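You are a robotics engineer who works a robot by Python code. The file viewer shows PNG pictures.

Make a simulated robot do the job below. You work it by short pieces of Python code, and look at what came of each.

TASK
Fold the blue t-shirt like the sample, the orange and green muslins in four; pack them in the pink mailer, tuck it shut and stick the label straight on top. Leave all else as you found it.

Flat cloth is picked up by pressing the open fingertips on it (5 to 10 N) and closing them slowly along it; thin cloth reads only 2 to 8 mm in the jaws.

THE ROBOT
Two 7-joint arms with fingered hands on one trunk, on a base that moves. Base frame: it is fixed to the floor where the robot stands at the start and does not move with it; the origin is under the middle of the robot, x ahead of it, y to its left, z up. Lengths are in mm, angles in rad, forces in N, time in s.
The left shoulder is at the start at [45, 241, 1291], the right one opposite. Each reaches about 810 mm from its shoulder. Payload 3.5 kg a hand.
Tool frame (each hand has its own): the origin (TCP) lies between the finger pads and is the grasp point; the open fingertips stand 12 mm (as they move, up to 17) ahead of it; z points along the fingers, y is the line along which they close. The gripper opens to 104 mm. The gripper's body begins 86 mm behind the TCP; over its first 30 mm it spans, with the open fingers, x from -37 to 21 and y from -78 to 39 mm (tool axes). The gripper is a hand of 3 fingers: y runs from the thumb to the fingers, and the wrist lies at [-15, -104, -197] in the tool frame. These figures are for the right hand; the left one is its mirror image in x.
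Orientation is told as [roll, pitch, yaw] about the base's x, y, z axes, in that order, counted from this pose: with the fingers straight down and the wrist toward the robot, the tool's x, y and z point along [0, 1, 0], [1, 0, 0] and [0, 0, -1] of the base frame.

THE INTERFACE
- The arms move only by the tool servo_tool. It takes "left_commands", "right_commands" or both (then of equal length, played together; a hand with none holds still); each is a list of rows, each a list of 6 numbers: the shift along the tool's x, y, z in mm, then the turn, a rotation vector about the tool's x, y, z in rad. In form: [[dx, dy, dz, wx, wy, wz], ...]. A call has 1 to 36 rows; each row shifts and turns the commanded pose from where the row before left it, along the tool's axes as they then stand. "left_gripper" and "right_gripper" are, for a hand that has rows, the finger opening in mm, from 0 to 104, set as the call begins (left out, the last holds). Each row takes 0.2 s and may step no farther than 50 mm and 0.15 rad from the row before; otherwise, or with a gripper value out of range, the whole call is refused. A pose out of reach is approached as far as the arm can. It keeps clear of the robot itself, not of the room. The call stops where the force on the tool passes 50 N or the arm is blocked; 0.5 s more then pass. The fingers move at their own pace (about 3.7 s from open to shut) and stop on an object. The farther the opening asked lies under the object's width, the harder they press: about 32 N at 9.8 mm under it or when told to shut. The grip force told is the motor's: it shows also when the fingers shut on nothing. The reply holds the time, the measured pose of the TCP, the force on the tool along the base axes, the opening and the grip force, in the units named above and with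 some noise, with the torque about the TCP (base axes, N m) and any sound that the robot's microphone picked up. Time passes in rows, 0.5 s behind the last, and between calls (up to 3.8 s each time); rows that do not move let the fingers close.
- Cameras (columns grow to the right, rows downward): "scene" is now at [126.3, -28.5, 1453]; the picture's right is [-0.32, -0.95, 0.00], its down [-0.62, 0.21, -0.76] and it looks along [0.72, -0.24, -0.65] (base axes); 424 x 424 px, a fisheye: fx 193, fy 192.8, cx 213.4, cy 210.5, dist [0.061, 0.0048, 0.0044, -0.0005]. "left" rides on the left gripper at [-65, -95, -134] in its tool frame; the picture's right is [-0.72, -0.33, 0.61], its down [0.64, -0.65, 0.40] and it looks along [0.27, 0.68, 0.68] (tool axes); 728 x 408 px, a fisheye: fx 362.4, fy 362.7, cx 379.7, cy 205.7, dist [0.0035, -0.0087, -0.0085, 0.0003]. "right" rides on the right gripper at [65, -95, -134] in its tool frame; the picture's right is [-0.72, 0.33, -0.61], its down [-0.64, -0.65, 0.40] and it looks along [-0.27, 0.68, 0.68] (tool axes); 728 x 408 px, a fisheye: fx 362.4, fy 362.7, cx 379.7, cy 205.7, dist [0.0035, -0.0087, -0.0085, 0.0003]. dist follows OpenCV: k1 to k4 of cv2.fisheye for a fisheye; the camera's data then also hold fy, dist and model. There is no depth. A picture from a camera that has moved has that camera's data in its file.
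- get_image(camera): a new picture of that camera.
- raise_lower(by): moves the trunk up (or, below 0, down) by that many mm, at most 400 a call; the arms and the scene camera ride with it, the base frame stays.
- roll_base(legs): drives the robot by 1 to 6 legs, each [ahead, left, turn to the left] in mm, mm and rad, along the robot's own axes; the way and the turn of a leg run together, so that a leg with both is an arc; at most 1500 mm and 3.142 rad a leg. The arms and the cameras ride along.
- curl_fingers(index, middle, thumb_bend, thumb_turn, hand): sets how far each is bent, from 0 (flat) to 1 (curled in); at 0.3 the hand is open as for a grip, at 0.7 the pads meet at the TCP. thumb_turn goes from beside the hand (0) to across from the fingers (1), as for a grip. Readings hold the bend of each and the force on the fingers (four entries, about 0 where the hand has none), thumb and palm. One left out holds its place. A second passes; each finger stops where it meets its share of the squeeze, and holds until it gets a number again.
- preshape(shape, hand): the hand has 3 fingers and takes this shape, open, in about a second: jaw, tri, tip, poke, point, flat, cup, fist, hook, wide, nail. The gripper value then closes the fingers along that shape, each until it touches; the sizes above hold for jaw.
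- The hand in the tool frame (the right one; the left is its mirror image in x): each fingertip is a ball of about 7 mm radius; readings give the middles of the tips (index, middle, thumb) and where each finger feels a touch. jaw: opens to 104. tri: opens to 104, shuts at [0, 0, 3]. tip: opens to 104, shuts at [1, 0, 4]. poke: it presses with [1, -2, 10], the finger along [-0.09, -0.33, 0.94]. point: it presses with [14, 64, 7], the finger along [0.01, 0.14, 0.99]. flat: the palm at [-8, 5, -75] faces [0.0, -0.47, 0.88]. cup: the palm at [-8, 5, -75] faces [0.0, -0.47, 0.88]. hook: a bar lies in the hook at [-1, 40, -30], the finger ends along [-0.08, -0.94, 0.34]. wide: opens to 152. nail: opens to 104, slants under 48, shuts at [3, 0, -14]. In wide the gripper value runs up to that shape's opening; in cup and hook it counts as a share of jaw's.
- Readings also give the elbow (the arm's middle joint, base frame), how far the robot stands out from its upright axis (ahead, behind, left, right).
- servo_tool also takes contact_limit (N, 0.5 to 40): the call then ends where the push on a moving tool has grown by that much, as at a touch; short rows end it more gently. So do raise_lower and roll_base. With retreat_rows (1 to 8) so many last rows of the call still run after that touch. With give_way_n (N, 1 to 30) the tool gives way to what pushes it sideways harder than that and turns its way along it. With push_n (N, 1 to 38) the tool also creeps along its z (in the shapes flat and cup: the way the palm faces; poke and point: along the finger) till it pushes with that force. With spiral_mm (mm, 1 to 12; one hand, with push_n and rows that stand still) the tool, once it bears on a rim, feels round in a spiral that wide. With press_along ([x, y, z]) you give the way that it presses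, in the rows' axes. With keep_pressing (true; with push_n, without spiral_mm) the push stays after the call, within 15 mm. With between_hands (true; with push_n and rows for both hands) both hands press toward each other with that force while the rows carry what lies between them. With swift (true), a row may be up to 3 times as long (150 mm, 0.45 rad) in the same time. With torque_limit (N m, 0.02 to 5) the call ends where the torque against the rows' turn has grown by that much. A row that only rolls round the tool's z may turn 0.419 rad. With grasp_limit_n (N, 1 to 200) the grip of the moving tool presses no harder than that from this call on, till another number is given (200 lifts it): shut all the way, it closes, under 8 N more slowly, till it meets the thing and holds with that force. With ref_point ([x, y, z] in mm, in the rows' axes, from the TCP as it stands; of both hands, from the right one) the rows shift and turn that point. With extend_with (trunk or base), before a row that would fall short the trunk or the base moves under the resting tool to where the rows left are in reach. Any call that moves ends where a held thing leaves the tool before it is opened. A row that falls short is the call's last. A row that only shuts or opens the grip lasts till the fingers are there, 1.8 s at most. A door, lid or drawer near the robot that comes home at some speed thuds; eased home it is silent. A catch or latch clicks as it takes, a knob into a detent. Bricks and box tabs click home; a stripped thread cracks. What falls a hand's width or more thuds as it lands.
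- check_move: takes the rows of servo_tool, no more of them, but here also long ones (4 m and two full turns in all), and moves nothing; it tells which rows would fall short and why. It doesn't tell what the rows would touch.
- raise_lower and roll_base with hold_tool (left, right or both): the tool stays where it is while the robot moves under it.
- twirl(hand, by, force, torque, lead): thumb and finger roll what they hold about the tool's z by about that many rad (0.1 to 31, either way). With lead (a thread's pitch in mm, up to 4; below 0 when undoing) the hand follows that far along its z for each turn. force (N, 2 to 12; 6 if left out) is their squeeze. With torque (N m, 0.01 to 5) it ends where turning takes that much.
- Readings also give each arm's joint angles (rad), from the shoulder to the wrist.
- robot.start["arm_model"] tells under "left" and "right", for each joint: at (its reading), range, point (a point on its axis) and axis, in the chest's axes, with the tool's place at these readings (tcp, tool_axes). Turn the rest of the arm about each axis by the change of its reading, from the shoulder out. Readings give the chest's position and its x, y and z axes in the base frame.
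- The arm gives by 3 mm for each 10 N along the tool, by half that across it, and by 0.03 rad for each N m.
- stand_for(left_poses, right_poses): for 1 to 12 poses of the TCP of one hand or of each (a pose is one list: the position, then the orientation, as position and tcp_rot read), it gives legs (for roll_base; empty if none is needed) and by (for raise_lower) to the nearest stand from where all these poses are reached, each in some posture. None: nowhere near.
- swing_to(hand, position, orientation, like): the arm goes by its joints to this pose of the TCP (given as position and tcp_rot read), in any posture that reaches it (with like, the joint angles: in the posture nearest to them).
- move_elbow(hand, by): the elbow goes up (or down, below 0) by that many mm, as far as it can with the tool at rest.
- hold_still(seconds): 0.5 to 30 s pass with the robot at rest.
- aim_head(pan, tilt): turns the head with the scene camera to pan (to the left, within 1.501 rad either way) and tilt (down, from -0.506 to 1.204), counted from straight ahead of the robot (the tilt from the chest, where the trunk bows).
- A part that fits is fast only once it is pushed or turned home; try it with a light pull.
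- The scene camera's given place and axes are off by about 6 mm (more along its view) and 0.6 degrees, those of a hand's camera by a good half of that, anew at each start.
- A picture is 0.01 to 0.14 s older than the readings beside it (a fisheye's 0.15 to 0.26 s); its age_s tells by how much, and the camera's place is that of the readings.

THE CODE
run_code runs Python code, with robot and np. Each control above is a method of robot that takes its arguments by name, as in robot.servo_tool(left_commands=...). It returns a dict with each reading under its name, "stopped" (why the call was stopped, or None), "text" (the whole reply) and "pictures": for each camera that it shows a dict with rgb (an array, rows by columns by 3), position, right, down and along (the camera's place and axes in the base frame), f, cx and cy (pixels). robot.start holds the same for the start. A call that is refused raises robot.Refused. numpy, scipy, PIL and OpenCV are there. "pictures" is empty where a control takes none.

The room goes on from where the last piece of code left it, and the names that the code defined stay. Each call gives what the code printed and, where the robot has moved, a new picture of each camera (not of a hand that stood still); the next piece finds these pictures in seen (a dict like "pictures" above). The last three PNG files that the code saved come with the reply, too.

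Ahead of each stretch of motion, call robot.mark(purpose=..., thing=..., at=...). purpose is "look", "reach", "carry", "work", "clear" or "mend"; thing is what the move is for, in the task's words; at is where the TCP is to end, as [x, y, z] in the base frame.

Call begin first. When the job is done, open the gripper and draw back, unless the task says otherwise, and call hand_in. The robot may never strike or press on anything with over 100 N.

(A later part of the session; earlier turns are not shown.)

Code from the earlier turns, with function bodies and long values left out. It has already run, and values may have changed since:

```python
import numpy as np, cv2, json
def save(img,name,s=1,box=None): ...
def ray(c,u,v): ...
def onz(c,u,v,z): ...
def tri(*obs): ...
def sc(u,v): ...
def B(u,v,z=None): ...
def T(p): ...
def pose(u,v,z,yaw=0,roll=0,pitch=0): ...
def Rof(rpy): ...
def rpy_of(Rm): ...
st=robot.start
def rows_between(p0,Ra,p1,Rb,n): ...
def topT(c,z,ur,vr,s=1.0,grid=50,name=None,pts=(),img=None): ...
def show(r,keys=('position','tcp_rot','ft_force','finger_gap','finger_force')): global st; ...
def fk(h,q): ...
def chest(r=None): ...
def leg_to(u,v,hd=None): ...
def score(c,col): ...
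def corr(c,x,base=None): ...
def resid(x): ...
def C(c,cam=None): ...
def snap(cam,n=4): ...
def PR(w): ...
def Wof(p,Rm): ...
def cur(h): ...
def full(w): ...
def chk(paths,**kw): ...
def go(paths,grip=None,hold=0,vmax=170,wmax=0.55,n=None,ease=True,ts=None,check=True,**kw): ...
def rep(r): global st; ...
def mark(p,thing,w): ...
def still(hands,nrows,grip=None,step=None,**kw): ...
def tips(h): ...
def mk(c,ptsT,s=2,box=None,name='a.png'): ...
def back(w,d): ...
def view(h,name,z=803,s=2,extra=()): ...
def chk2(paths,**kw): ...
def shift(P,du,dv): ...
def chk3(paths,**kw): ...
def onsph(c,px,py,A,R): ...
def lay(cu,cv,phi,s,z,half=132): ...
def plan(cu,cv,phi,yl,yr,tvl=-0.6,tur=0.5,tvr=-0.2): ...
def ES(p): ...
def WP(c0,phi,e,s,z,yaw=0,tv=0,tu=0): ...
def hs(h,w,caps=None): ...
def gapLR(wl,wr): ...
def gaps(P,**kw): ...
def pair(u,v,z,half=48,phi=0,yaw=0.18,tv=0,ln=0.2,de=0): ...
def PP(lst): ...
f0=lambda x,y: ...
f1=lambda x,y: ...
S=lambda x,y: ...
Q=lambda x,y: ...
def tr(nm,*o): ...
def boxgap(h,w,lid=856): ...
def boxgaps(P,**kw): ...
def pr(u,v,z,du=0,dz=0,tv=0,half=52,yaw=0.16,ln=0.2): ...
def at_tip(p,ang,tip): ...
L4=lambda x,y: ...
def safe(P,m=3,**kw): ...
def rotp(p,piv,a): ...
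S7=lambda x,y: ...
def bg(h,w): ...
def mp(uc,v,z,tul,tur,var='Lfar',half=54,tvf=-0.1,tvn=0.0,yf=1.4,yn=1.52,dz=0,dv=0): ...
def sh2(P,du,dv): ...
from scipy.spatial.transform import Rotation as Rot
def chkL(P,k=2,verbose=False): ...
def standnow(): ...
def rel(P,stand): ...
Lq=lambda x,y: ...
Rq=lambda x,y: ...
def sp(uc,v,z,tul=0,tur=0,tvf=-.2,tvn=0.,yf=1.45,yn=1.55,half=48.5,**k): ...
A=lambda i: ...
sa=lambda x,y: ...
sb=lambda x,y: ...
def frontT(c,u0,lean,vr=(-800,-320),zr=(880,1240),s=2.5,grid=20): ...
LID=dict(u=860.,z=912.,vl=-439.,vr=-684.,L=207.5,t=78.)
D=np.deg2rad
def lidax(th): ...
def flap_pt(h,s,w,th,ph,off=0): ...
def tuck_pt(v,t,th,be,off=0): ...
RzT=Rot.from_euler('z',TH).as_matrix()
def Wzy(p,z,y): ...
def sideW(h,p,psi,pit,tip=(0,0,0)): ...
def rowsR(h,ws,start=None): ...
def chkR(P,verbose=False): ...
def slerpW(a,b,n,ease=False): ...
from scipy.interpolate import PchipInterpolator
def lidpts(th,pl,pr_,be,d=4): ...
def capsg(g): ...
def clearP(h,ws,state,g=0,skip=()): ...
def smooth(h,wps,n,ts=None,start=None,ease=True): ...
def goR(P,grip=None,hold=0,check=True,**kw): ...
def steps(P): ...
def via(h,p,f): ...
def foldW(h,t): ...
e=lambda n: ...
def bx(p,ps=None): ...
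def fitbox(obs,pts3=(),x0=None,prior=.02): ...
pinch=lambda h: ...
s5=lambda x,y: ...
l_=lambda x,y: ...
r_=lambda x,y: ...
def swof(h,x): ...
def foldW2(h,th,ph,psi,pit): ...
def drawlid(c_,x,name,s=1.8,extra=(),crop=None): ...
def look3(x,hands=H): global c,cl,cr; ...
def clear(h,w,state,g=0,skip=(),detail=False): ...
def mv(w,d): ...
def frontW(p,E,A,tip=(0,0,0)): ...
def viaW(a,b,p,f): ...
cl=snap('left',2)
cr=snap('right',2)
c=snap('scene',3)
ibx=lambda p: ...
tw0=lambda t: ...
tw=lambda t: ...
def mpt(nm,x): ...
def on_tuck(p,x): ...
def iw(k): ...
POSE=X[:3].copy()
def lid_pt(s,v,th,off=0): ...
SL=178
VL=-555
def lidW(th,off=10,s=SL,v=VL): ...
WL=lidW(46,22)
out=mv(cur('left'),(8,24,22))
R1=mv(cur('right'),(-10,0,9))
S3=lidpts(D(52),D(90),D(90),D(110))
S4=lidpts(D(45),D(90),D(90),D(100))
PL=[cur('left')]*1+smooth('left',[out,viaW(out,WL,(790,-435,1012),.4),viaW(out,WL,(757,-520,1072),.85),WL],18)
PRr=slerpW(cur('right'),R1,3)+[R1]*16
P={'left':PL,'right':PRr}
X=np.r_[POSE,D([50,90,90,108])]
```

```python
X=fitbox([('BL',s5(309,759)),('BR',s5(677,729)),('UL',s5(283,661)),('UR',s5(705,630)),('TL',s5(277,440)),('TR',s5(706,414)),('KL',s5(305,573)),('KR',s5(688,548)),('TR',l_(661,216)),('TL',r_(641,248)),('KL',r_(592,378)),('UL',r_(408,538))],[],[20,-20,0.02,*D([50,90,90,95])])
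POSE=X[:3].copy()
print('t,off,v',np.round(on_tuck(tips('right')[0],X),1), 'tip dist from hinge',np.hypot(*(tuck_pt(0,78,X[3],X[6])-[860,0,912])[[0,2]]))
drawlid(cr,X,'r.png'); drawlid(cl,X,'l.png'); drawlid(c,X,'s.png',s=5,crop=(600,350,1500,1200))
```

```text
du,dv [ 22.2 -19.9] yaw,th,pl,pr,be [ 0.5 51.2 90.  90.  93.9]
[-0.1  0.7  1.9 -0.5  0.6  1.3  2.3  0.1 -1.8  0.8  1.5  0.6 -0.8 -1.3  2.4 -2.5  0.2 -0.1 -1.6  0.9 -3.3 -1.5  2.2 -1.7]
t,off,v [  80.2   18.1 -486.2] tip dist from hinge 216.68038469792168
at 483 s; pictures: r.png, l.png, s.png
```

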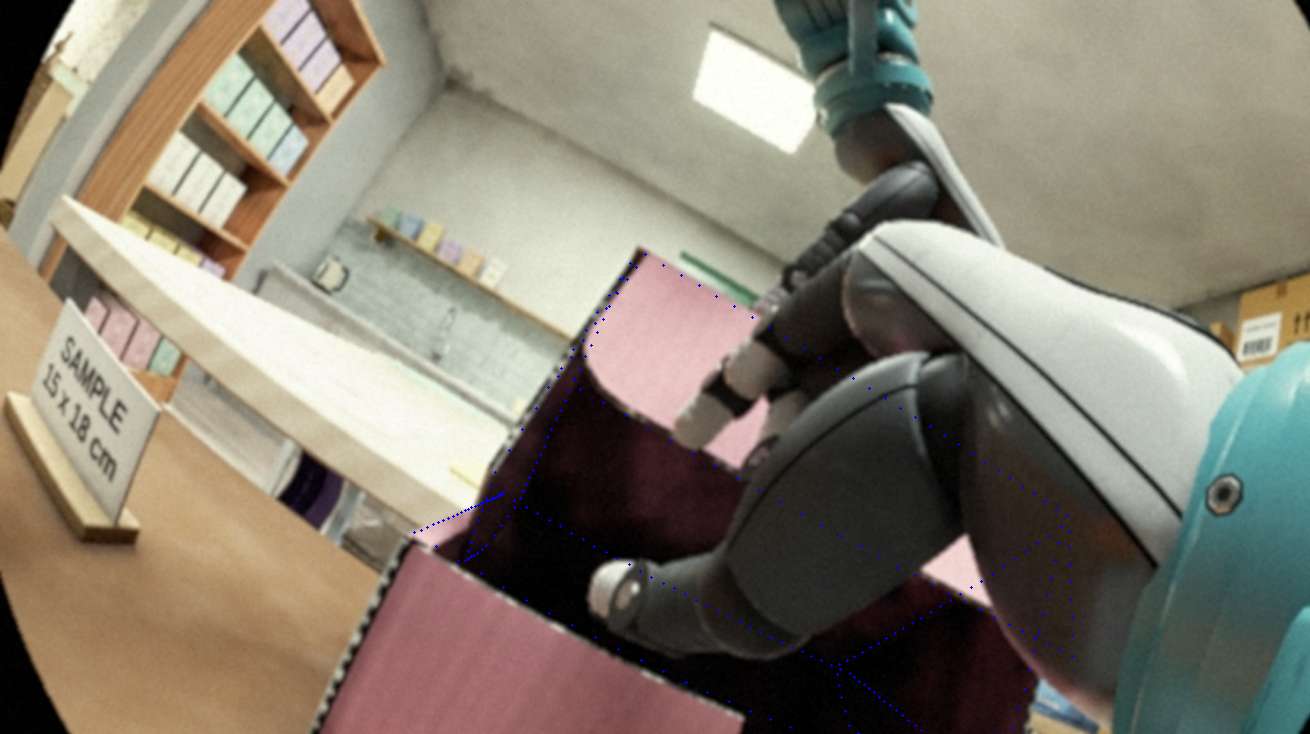

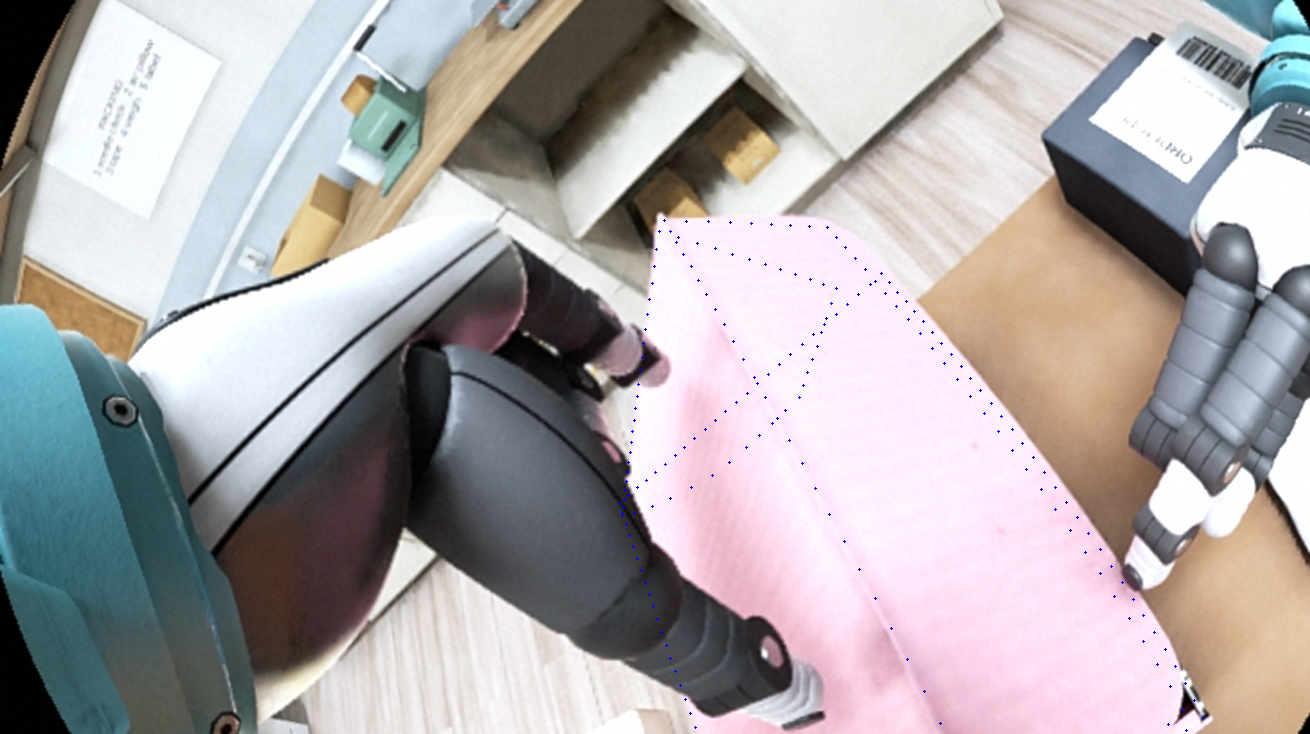

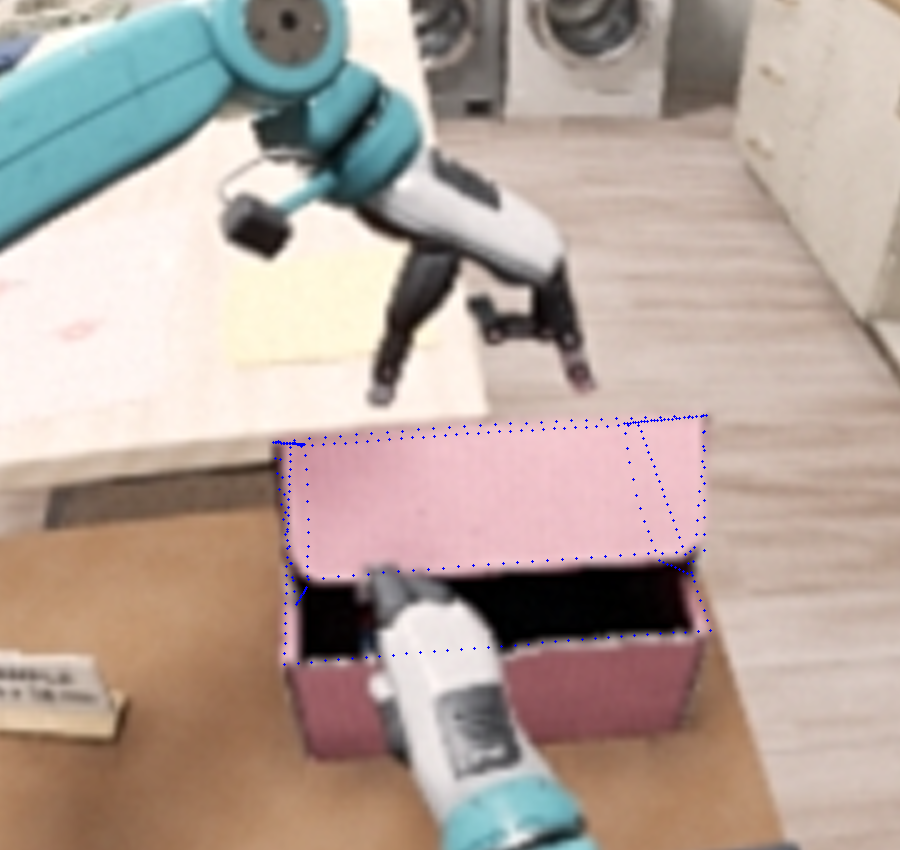

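```python
TI=tuple(st['right_fingertips'][0]); SL=168
TLm=tuple((np.array(st['left_fingertips'][0])+np.array(st['left_fingertips'][2]))/2)
def lidW(th,off=11,s=SL,v=-557): return np.array(at_tip(bx(lid_pt(s,v,D(th),off)),(-1.56+POSE[2],-0.08,-0.027),TLm))
def iw(th,be,t,off,v,E,A=12): return frontW(bx(tuck_pt(v,t,D(th),D(be),off)),D(E),D(A),TI)
q=ibx(tips('right')[0])
keysR=[iw(51,82,74,24,-500,33,15),iw(52,80,64,22,-535,33,13),iw(57,80,63,12,-555,33),iw(61.5,96,58,11,-557,34),iw(65,110,53,11,-557,35)]
keysL=[lidW(51,22),lidW(52,11),lidW(57),lidW(61.5),lidW(65)]
ts=np.array([0,.16,.36,.56,.78,1.])
from scipy.interpolate import CubicSpline
def pch(h,keys,ts,n):
    ws=[cur(h)]+keys; PRs=[PR(full(w)) for w in ws]; p=np.array([a for a,_ in PRs]); R0=PRs[0][1]; rv=np.array([Rot.from_matrix(R0.T@b).as_rotvec() for _,b in PRs])
    t=np.linspace(0,1,n+1)[1:]
    return [Wof(a,R0@Rot.from_rotvec(b).as_matrix()) for a,b in zip(PchipInterpolator(ts,p)(t),PchipInterpolator(ts,rv)(t))]
P={'left':pch('left',keysL,ts,16),'right':pch('right',keysR,ts,16)}
print(steps(P),chkR(P),[int(gapLR(a,b)) for a,b in zip(P['left'],P['right'])],clearP('right',P['right'],{},44))
print(np.round(keysL,1)[:,:3].tolist(),np.round(keysR,1)[:,:3].tolist())
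assert chkR(P)=='ok' and min(gapLR(a,b) for a,b in zip(P['left'],P['right']))>5 and min(clearP('right',P['right'],{},44).values())>0
mark('work','pink mailer',keysL[-1])
goR(P)
print(st['right_touch'],st['left_touch'],tips('right'),tips('left'),T(st['right_elbow']))
X=np.r_[POSE,D([65,90,90,110])]; look3(X)
```

```text
{'left': (np.float64(13.9), np.float64(0.022)), 'right': (np.float64(13.5), np.float64(0.013))} ok [110, 114, 113, 106, 97, 92, 92, 91, 90, 87, 84, 81, 78, 75, 71, 67] {'front': 18, 'back': 197, 'sides': 74, 'other': 9}
[[765.1, -579.5, 1037.2], [756.2, -579.5, 1026.5], [746.9, -579.6, 1015.1], [739.4, -579.7, 1004.2], [734.2, -579.7, 995.4]] [[631.2, -522.5, 987.3], [637.4, -557.3, 990.9], [637.6, -577.2, 964.7], [648.3, -579.1, 939.6], [659.0, -579.0, 926.1]]
  l [ 733.9 -578.9  996.6] ang[-1.55 -0.07 -0.02] F[1.5 1.6 1.7] gap 90.1 gf 0.1 ff [0.0, 0.0, 2.5]
  r [ 657.8 -579.   925. ] ang[ 0.   -0.96  0.21] F[-1.  -1.5 -0.9] gap 42.6 gf 0.1 ff [2.4, 0.0, 0.0]
[[-3.4, 28.4, 11.7], None, None] [None, None, [-4.1, -61.8, 9.2]] [[ 677.3 -577.9  944.7]
 [ 620.1 -597.8  948.3]
 [ 642.7 -578.6  898.4]] [[ 734.3 -636.3  996. ]
 [ 739.1 -574.1 1044. ]
 [ 732.1 -524.   992.6]] [ 340.2922 -893.7484  987.    ]
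at 491 s; pictures: scene, right, left, l.png, r.png, s.png
```

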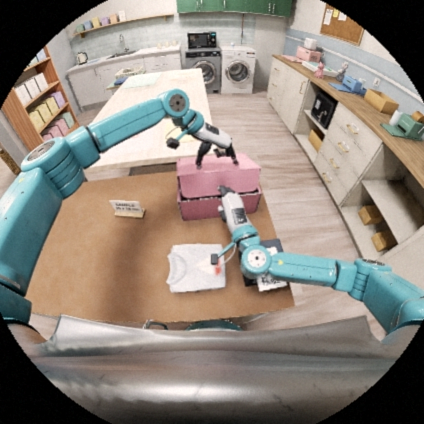

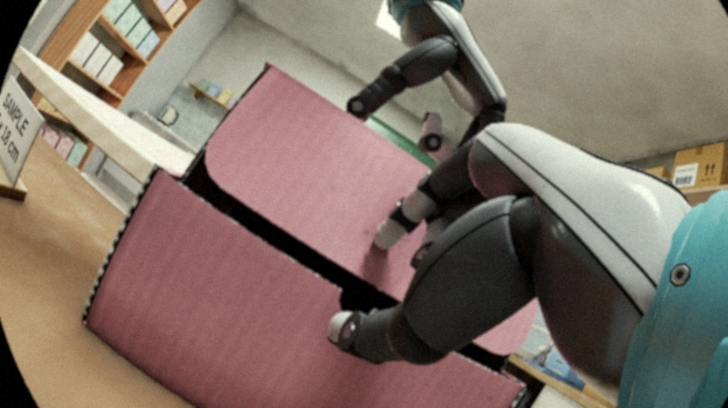

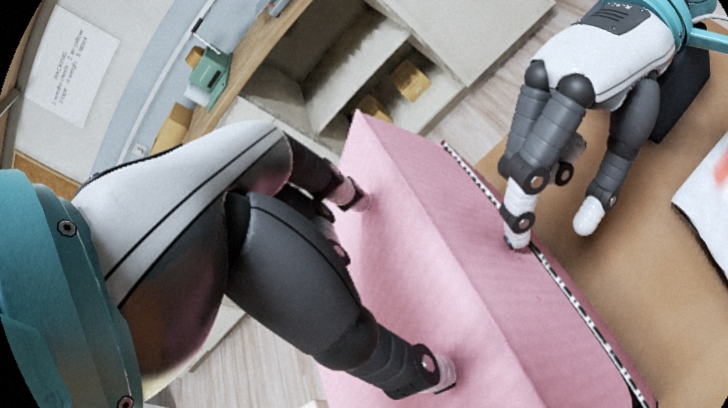

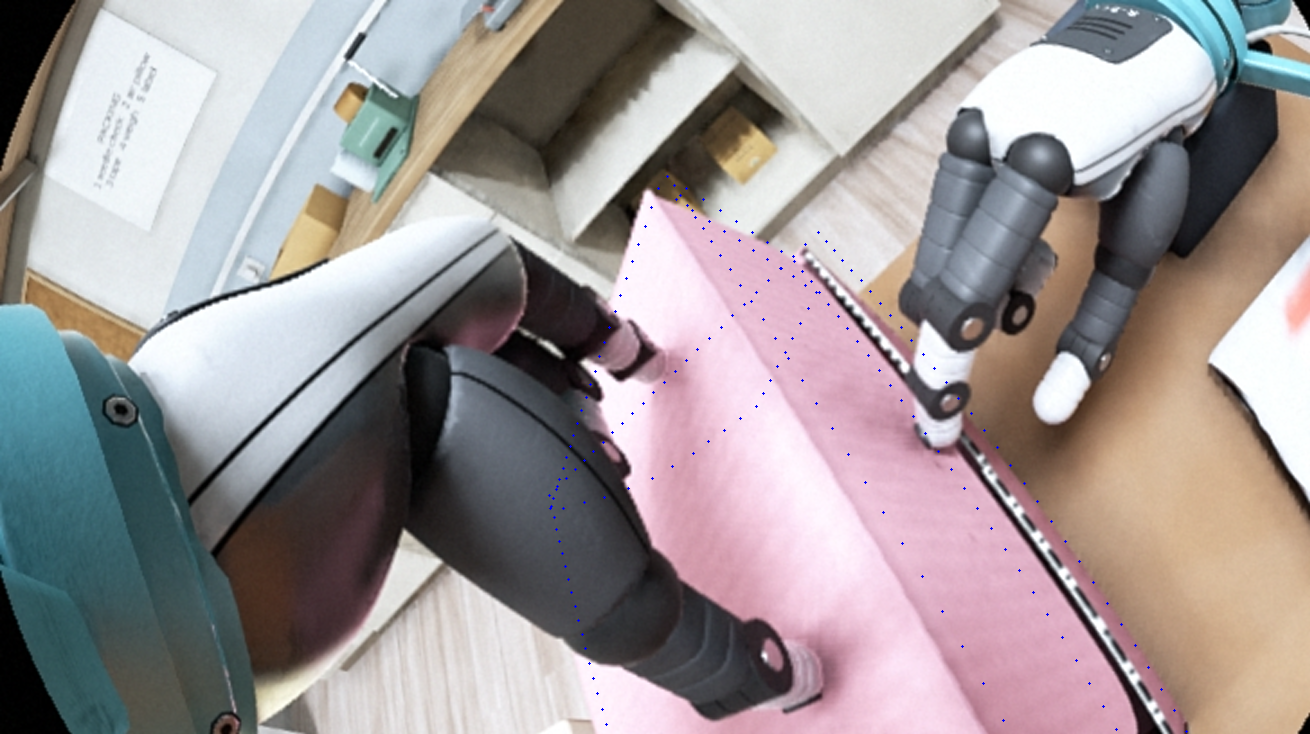

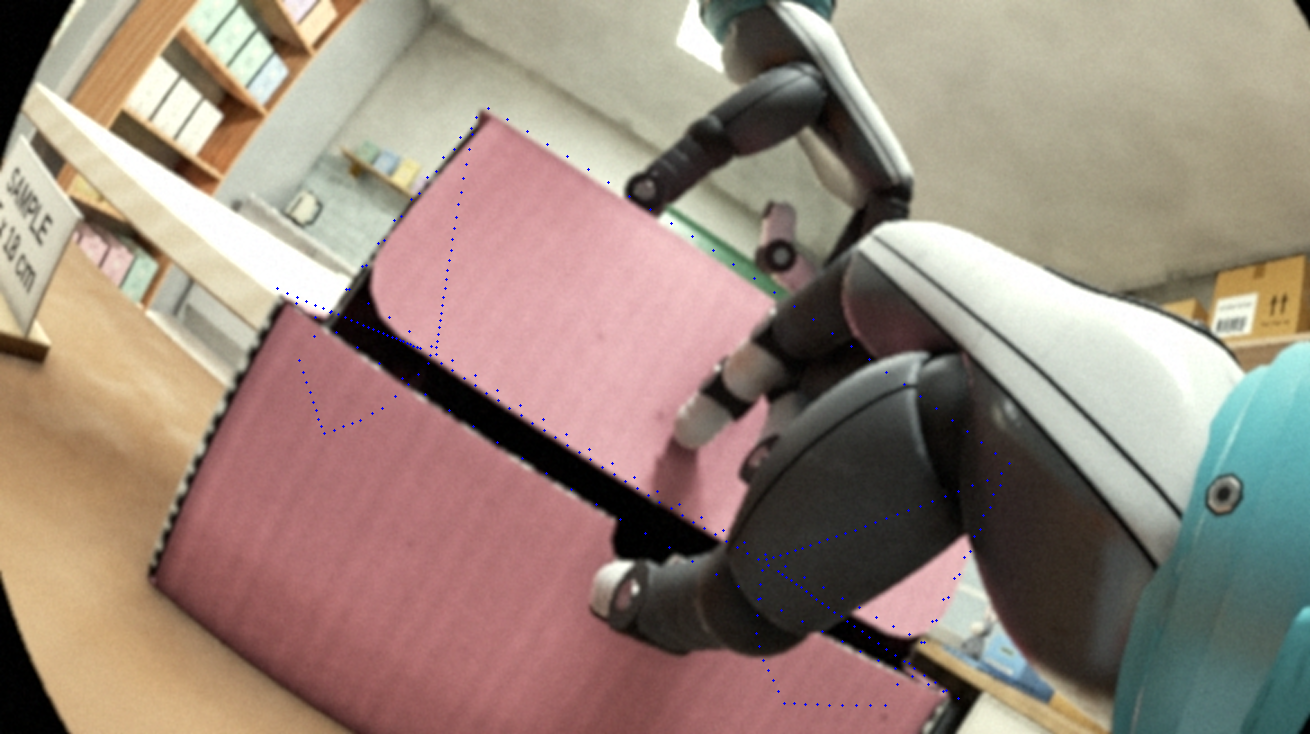

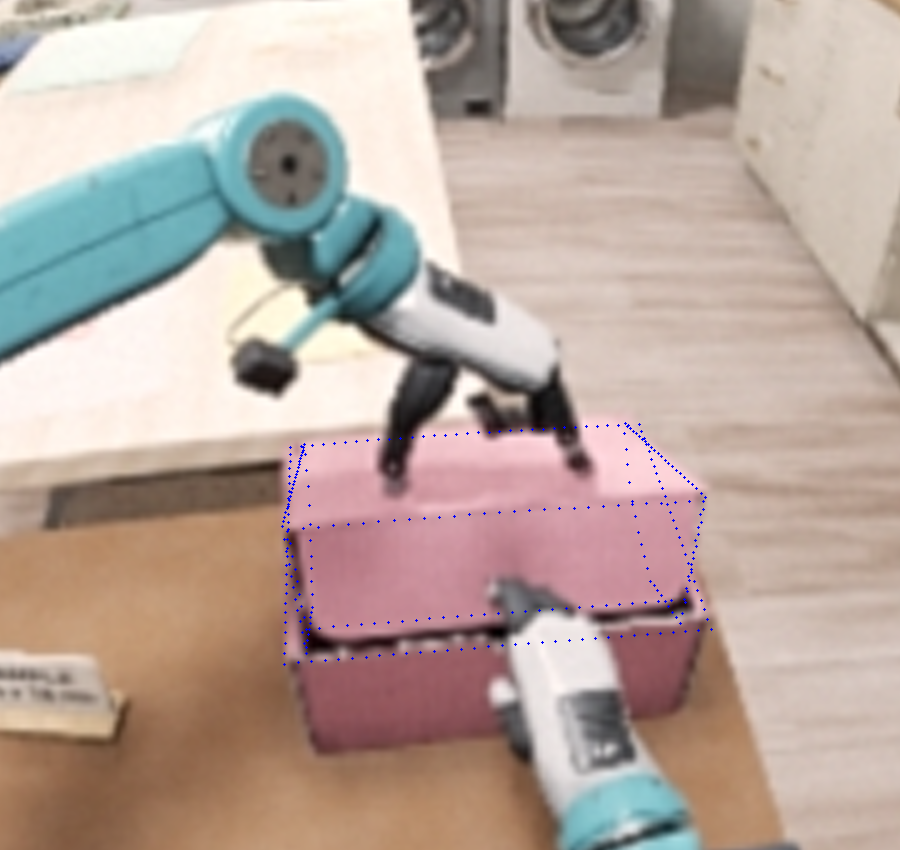

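```python
cl=snap('left',4); cr=snap('right',4); print(T(cl['position']),T(cr['position']))
save(cl['rgb'],'l.png',4,(420,120,700,408)); save(cr['rgb'],'r.png',3,(140,120,560,408))
```

```text
[ 660.0631 -480.8633 1122.6224] [ 483.2849 -544.947   929.2577]
at 495 s; pictures: l.png, r.png
```

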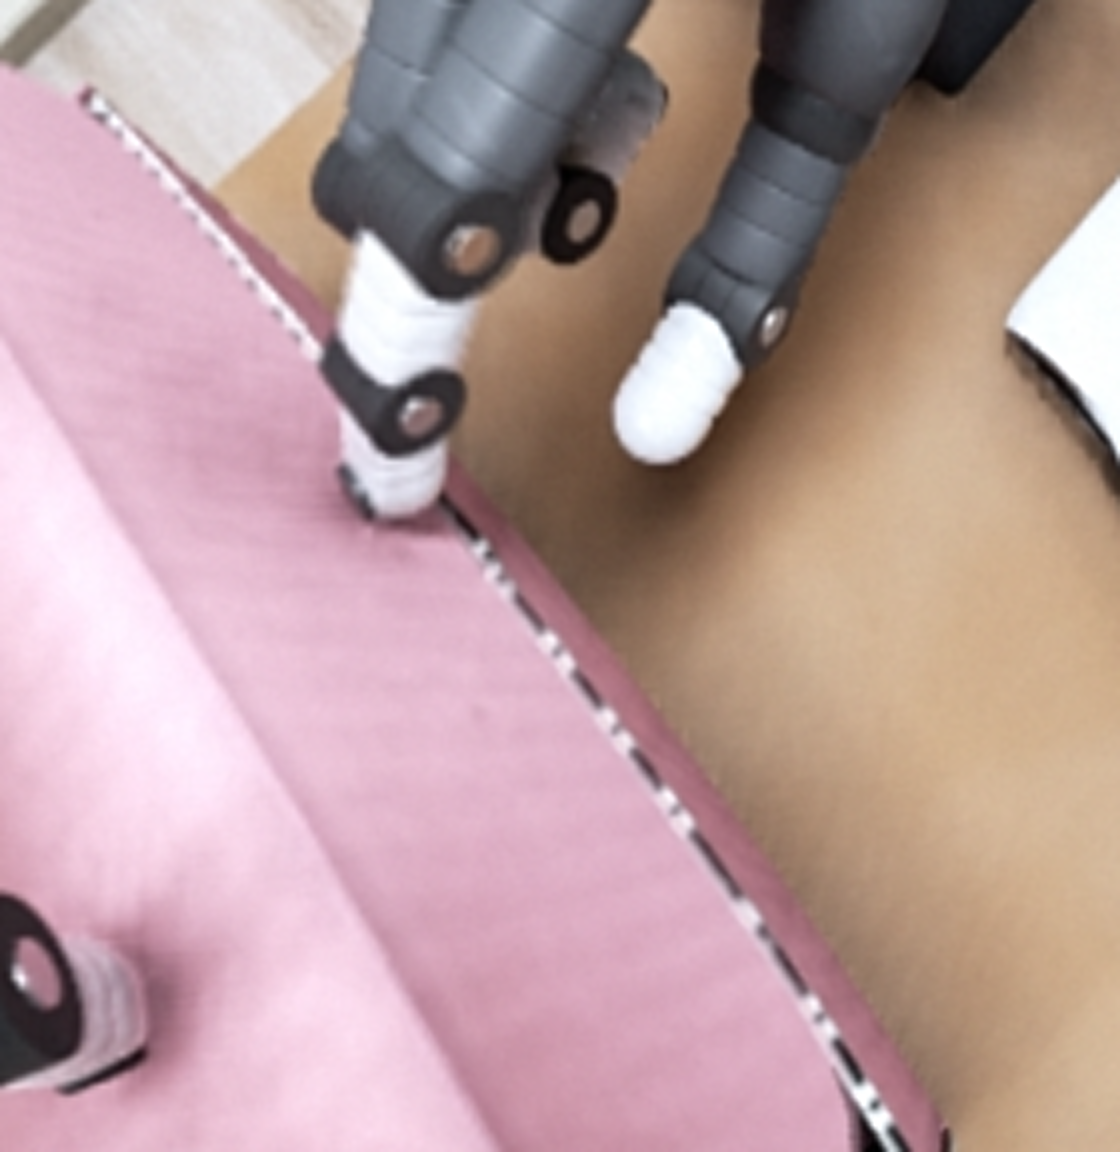

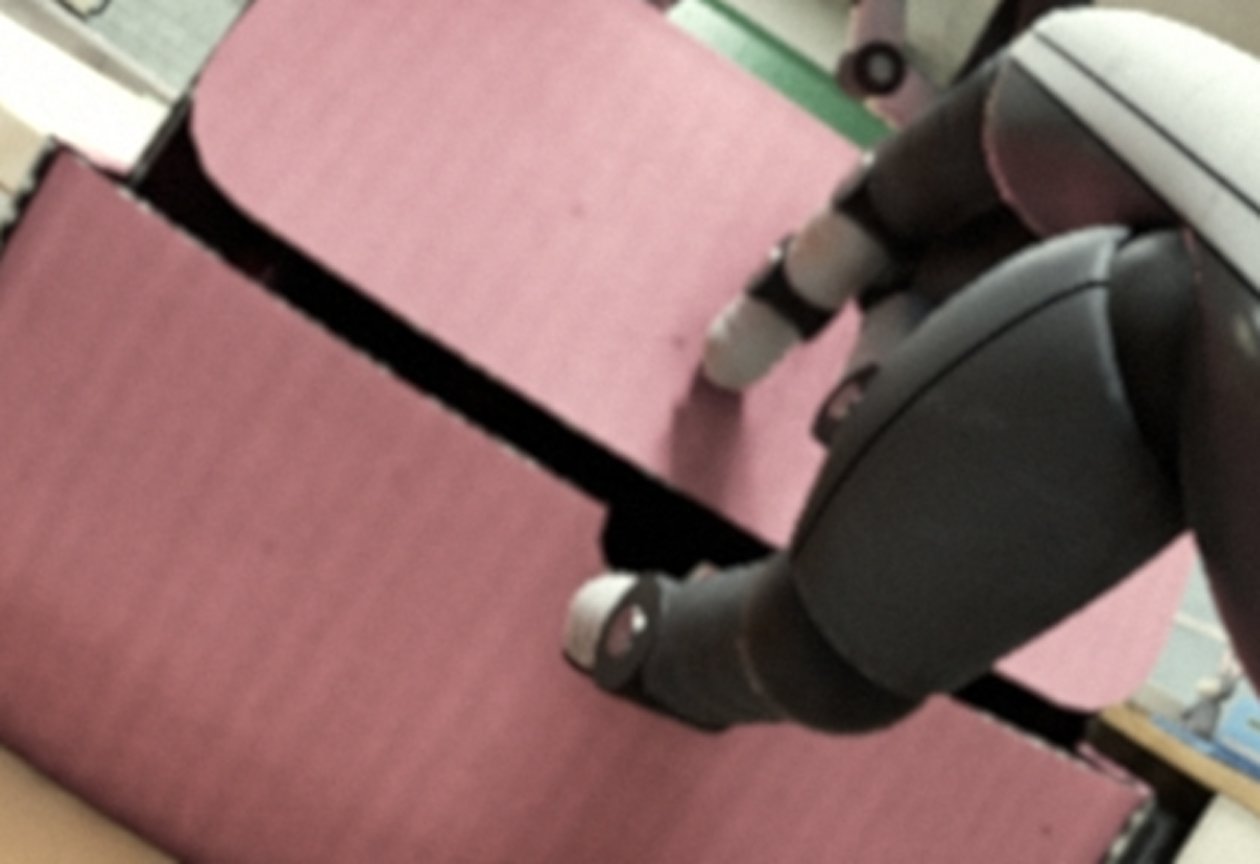

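```python
l4=lambda x,y:(cl,420+x/4-.5,120+y/4-.5); r3=lambda x,y:(cr,140+x/3-.5,120+y/3-.5)
ur=tr('UR',l4(85,88),r3(1152,790)); ul=tr('UL',l4(925,1175) if False else l4(915,1150),r3(80,155))
tr('notch L',l4(478,535),r3(609,505))
def line3(a,b,ref=-580):
    n=[]
    for (c1,x1,y1),(c2,x2,y2) in (a,b): n.append((np.cross(ray(c1,x1,y1),ray(c2,x2,y2)),np.array(c1['position'])))
    out=[]
    for v in (-480,-580,-680):
        A_m=np.array([n[0][0],n[1][0],RzT[:,1]]); out.append(T(np.linalg.solve(A_m,[n[0][0]@n[0][1],n[1][0]@n[1][1],v])).round(1).tolist())
    return out
print('wall outer top',line3((l4(130,125),l4(830,1017)),(r3(130,188),r3(1050,748))))
print('flap tip',line3((l4(140,157),l4(820,1035)),(r3(260,222),r3(1050,695))))
```

```text
UR [ 688.4 -720.5  908.3] [1.1 1.1]
UL [ 674.4 -459.3  908.8] [1.8 1.8]
notch L [ 680.5 -576.7  909.3] [1.9 1.9]
wall outer top [[676.0, -480.0, 909.2], [680.6, -580.0, 908.5], [685.2, -680.0, 907.8]]
flap tip [[677.7, -480.0, 917.6], [682.5, -580.0, 917.8], [687.2, -680.0, 917.9]]
at 495 s; pictures: none, as the robot has not moved
```

```python
POSE=np.array([32.5,-20,0.046])
l0=cur('left'); r0=cur('right')
L1=mv(l0,(-2.5,0,-3)); L1[5]=0.008; L1[3]+=0.01
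L2=mv(L1,(-8.5,0,-24))
R1=mv(r0,(9,0,3)); R2=mv(R1,(1,0,-9))
P={'left':slerpW(l0,L1,3)+slerpW(L1,L2,6),'right':slerpW(r0,R1,3)+slerpW(R1,R2,6)}
print(steps(P),chkR(P),clearP('right',P['right'],{},44),[int(gapLR(a,b)) for a,b in zip(P['left'],P['right'])])
mark('work','pink mailer',L2)
goR(P,contact_limit=12)
print(st['right_touch'],st['left_touch'],tips('right'),tips('left'))
cl=snap('left',2); cr=snap('right',2); save(cl['rgb'],'l.png',3,(380,90,700,408)); save(cr['rgb'],'r.png',2.5,(100,60,560,408))
```

```text
{'left': (np.float64(4.2), np.float64(0.011)), 'right': (np.float64(3.2), np.float64(0.0))} ok {'front': 20, 'back': 197, 'sides': 109, 'other': 3} [64, 60, 56, 53, 51, 48, 46, 44, 41]
STOPPED: stopped in row 7 (left hand): the force on the tool changed by as much as was asked; the commanded pose now lies on the row's line, as far along as the tool got
  l [ 729.4 -579.4  989.2] ang[-1.54 -0.08  0.01] F[0.9 0.6 0.9] gap 92.7 gf 0.1 ff [0.5, 0.1, 1.1]
  r [ 667.1 -579.2  926.6] ang[ 0.   -0.96  0.21] F[-0.5 -2.1 -0.3] gap 44.8 gf 0.0 ff [2.2, 0.1, 0.0]
[[2.9, 31.8, 12.1], None, None] [[-4.0, 62.6, 7.2], None, [-6.6, -61.7, 8.8]] [[ 687.6 -577.6  948.8]
 [ 629.3 -598.   949.9]
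 [ 652.  -578.8  899.9]] [[ 730.9 -640.3  987.9]
 [ 734.1 -576.2 1036.8]
 [ 724.7 -524.8  987.4]]
at 500 s; pictures: scene, right, left, l.png, r.png
```

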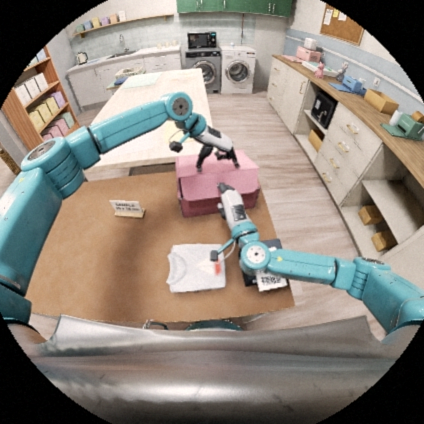

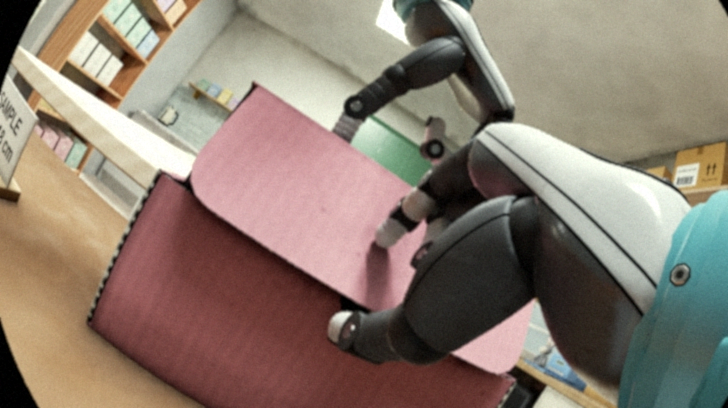

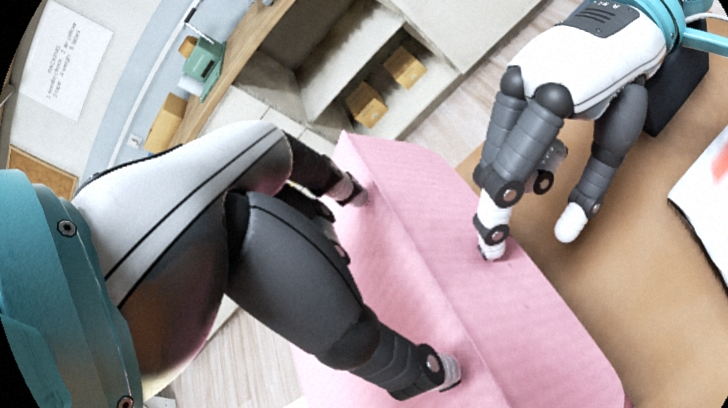

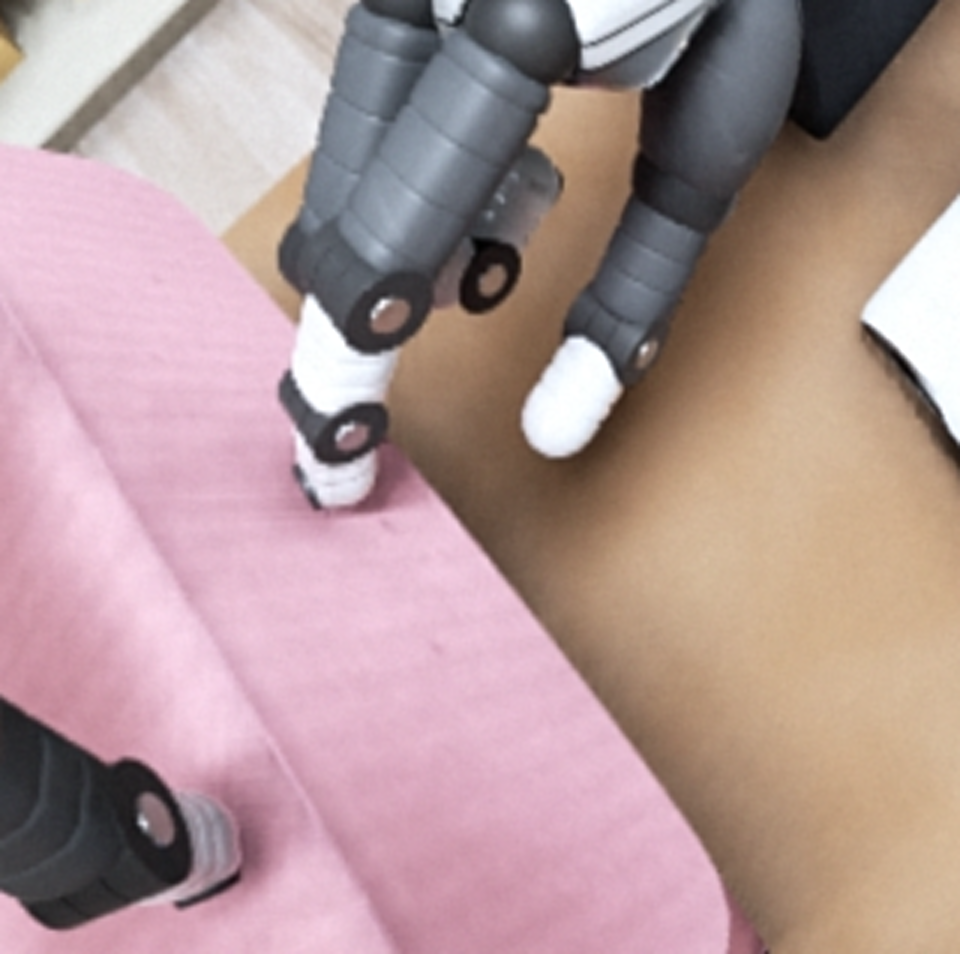

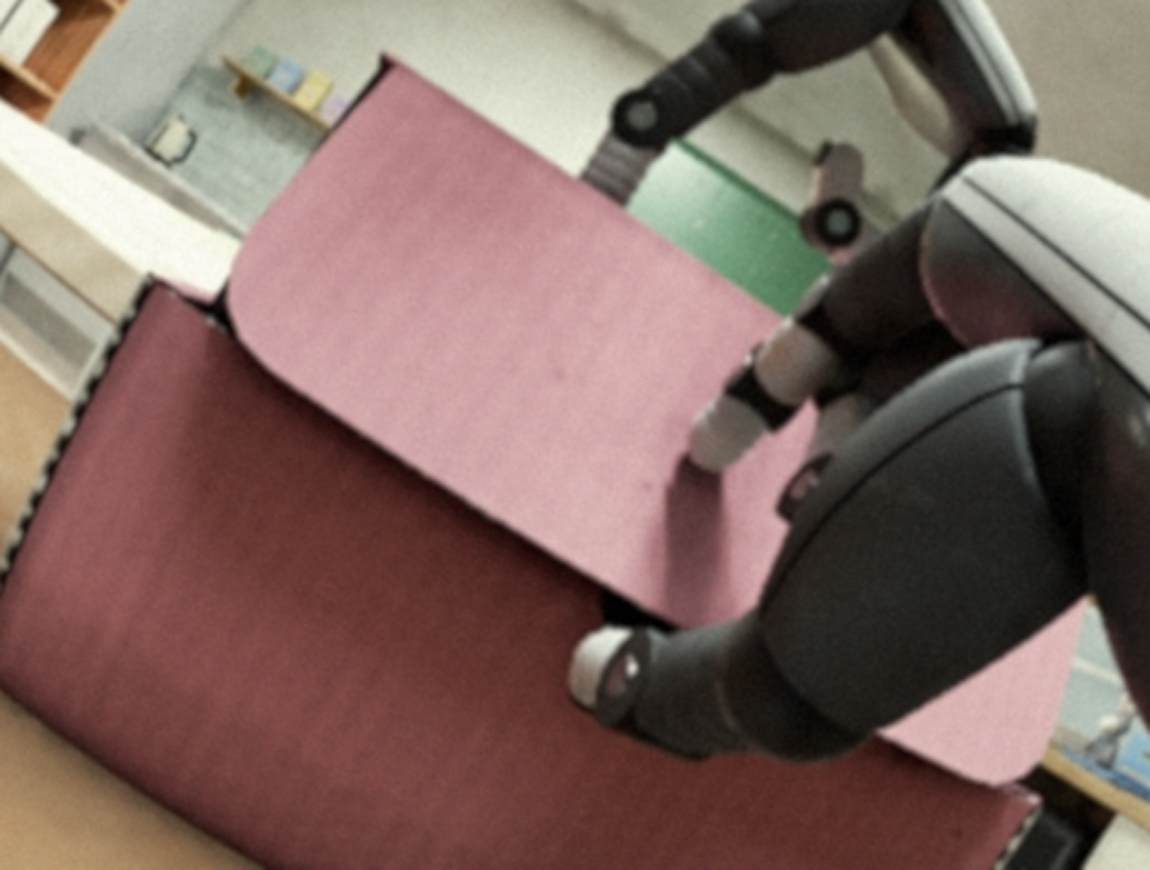

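```python
cl=snap('left',3); cr=snap('right',3); c=snap('scene',4)
X=np.r_[48,-20,.07,D([68,90,90,92])]
drawlid(cr,X,'r.png'); drawlid(cl,X,'l.png'); drawlid(c,X,'s.png',s=5,crop=(600,350,1500,1200))
```

```text
at 503 s; pictures: r.png, l.png, s.png
```

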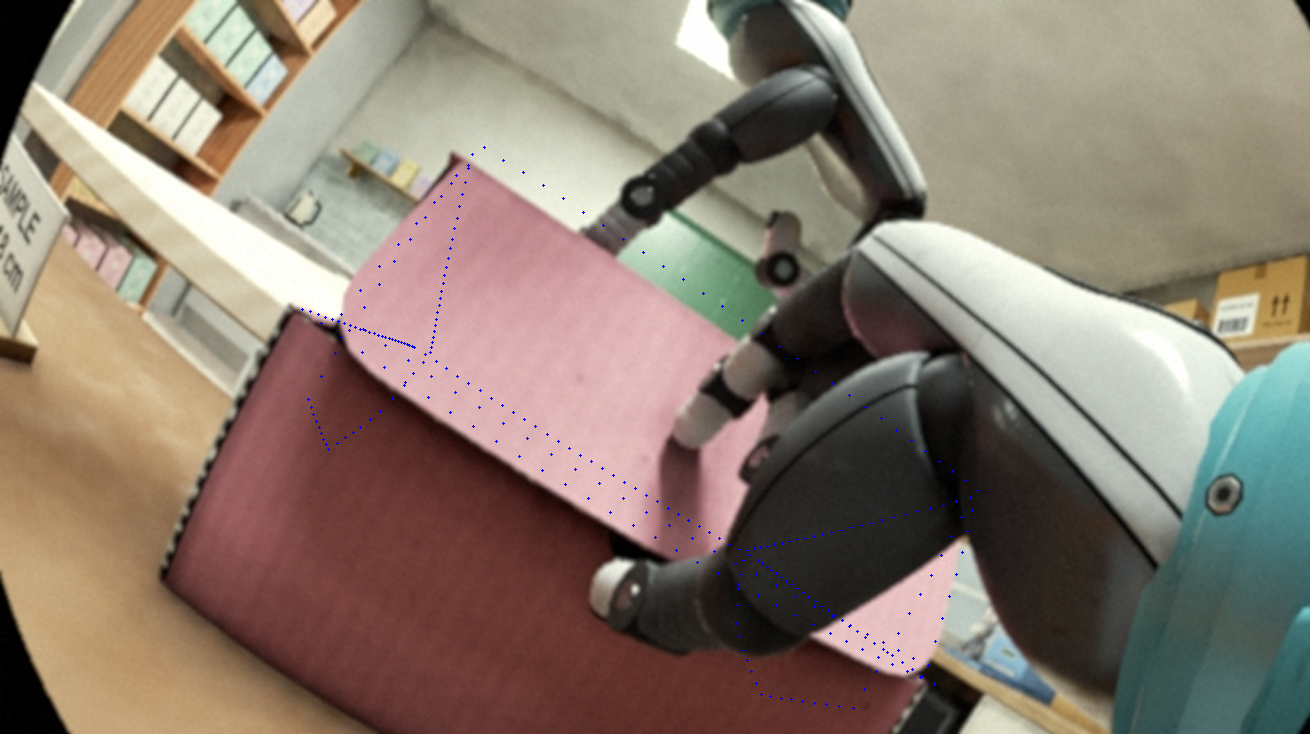

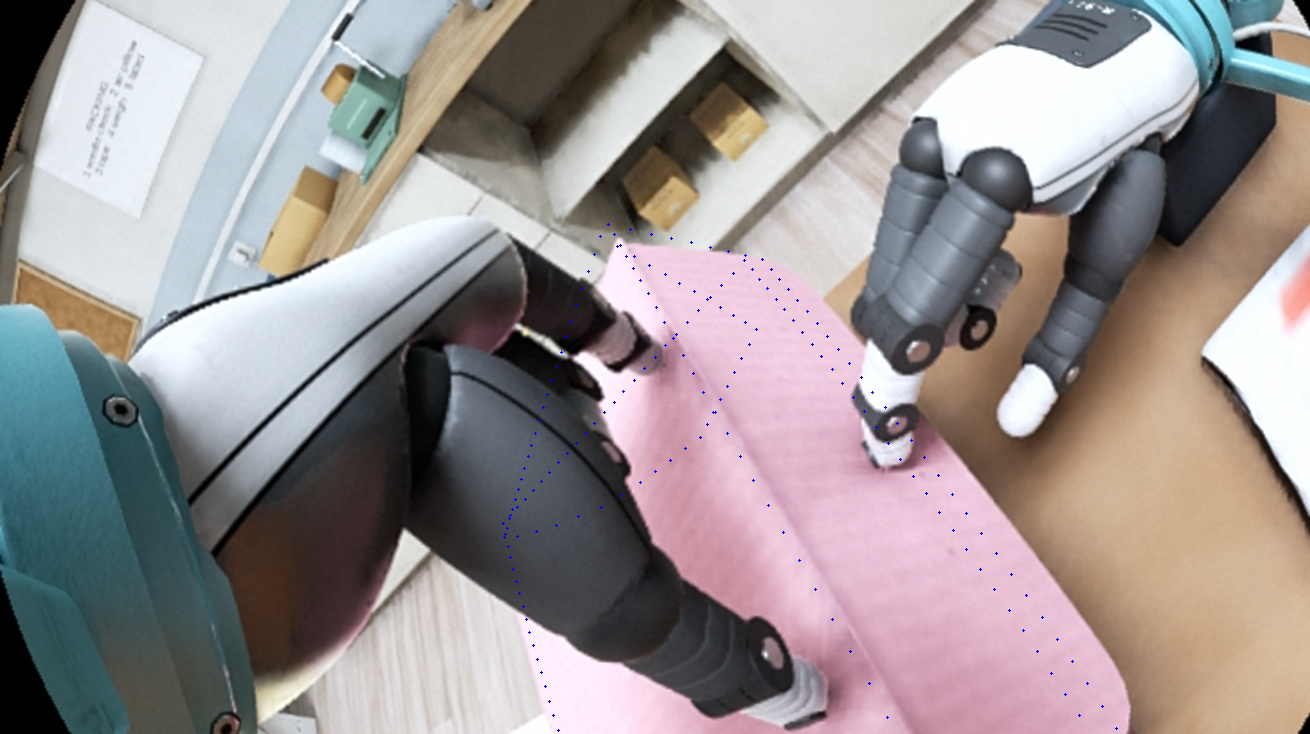

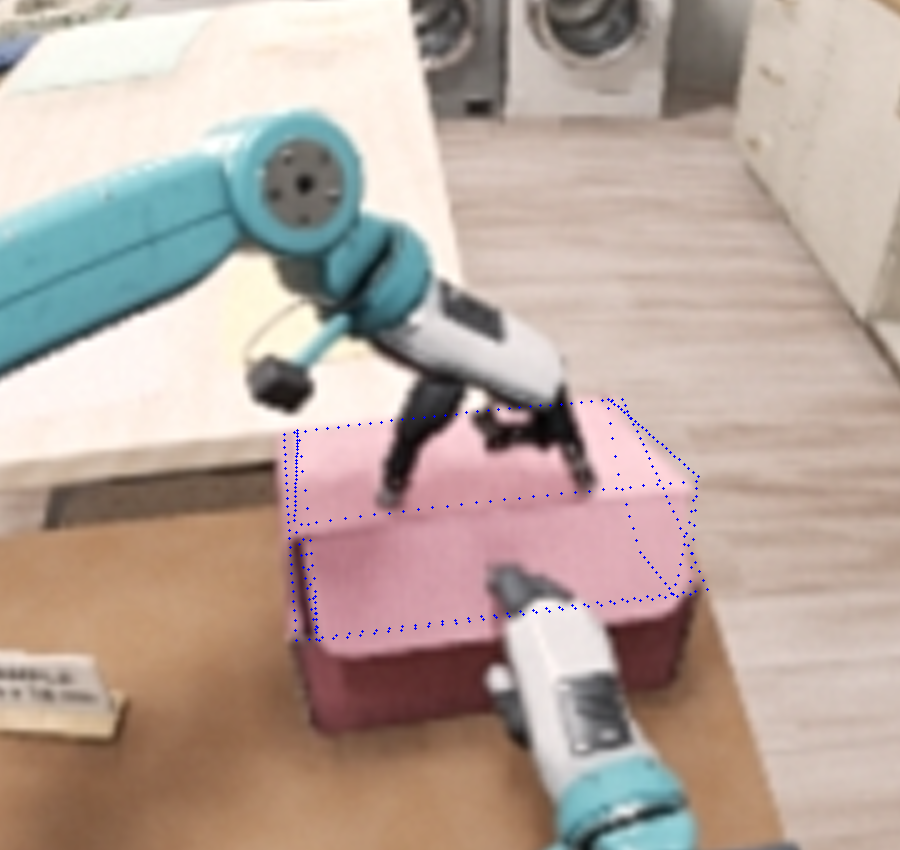

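```python
X=fitbox([('BL',s5(313,733)),('BR',s5(668,688)),('UL',s5(284,640)),('TL',s5(287,542)),('TR',s5(695,485)),('HRo',s5(607,398)),('KL',s5(318,650)),('KR',s5(672,605)),('TR',l_(620,238)),('TL',r_(455,152)),('KL',r_(350,345)),('UL',r_(290,306)),('BL',r_(160,578)),('UR',r_(928,680))],[],X)
POSE=X[:3].copy(); print([bx(p).round(0).tolist() for p in ([649,-428,910],[649,-696,910],[862,-428,910],[862,-696,910])])
drawlid(cr,X,'r.png'); drawlid(c,X,'s.png',s=5,crop=(600,350,1500,1200))
print(st['left_finger forces'],st['right_finger forces'])
```

```text
du,dv [ 50.  -15.8] yaw,th,pl,pr,be [ 4.2 70.7 90.  90.  90.7]
[ 0.2  1.9  2.8 -0.5  2.5 -0.2  1.3 -0.9  0.1  3.1 -2.7 -1.4  2.4 -3.   0.7 -3.   2.5 -1.7 -1.3  1.3 -2.4 -4.3  1.9 -0.8  0.7 -0.7 -1.4 -0.5]
[[689.0, -452.0, 910.0], [709.0, -719.0, 910.0], [902.0, -436.0, 910.0], [922.0, -704.0, 910.0]]
[0.5, 0.1, 0.0, 0.0, 1.1, 0.0] [2.2, 0.1, 0.1, 0.1, 0.0, 0.0]
at 503 s; pictures: r.png, s.png
```

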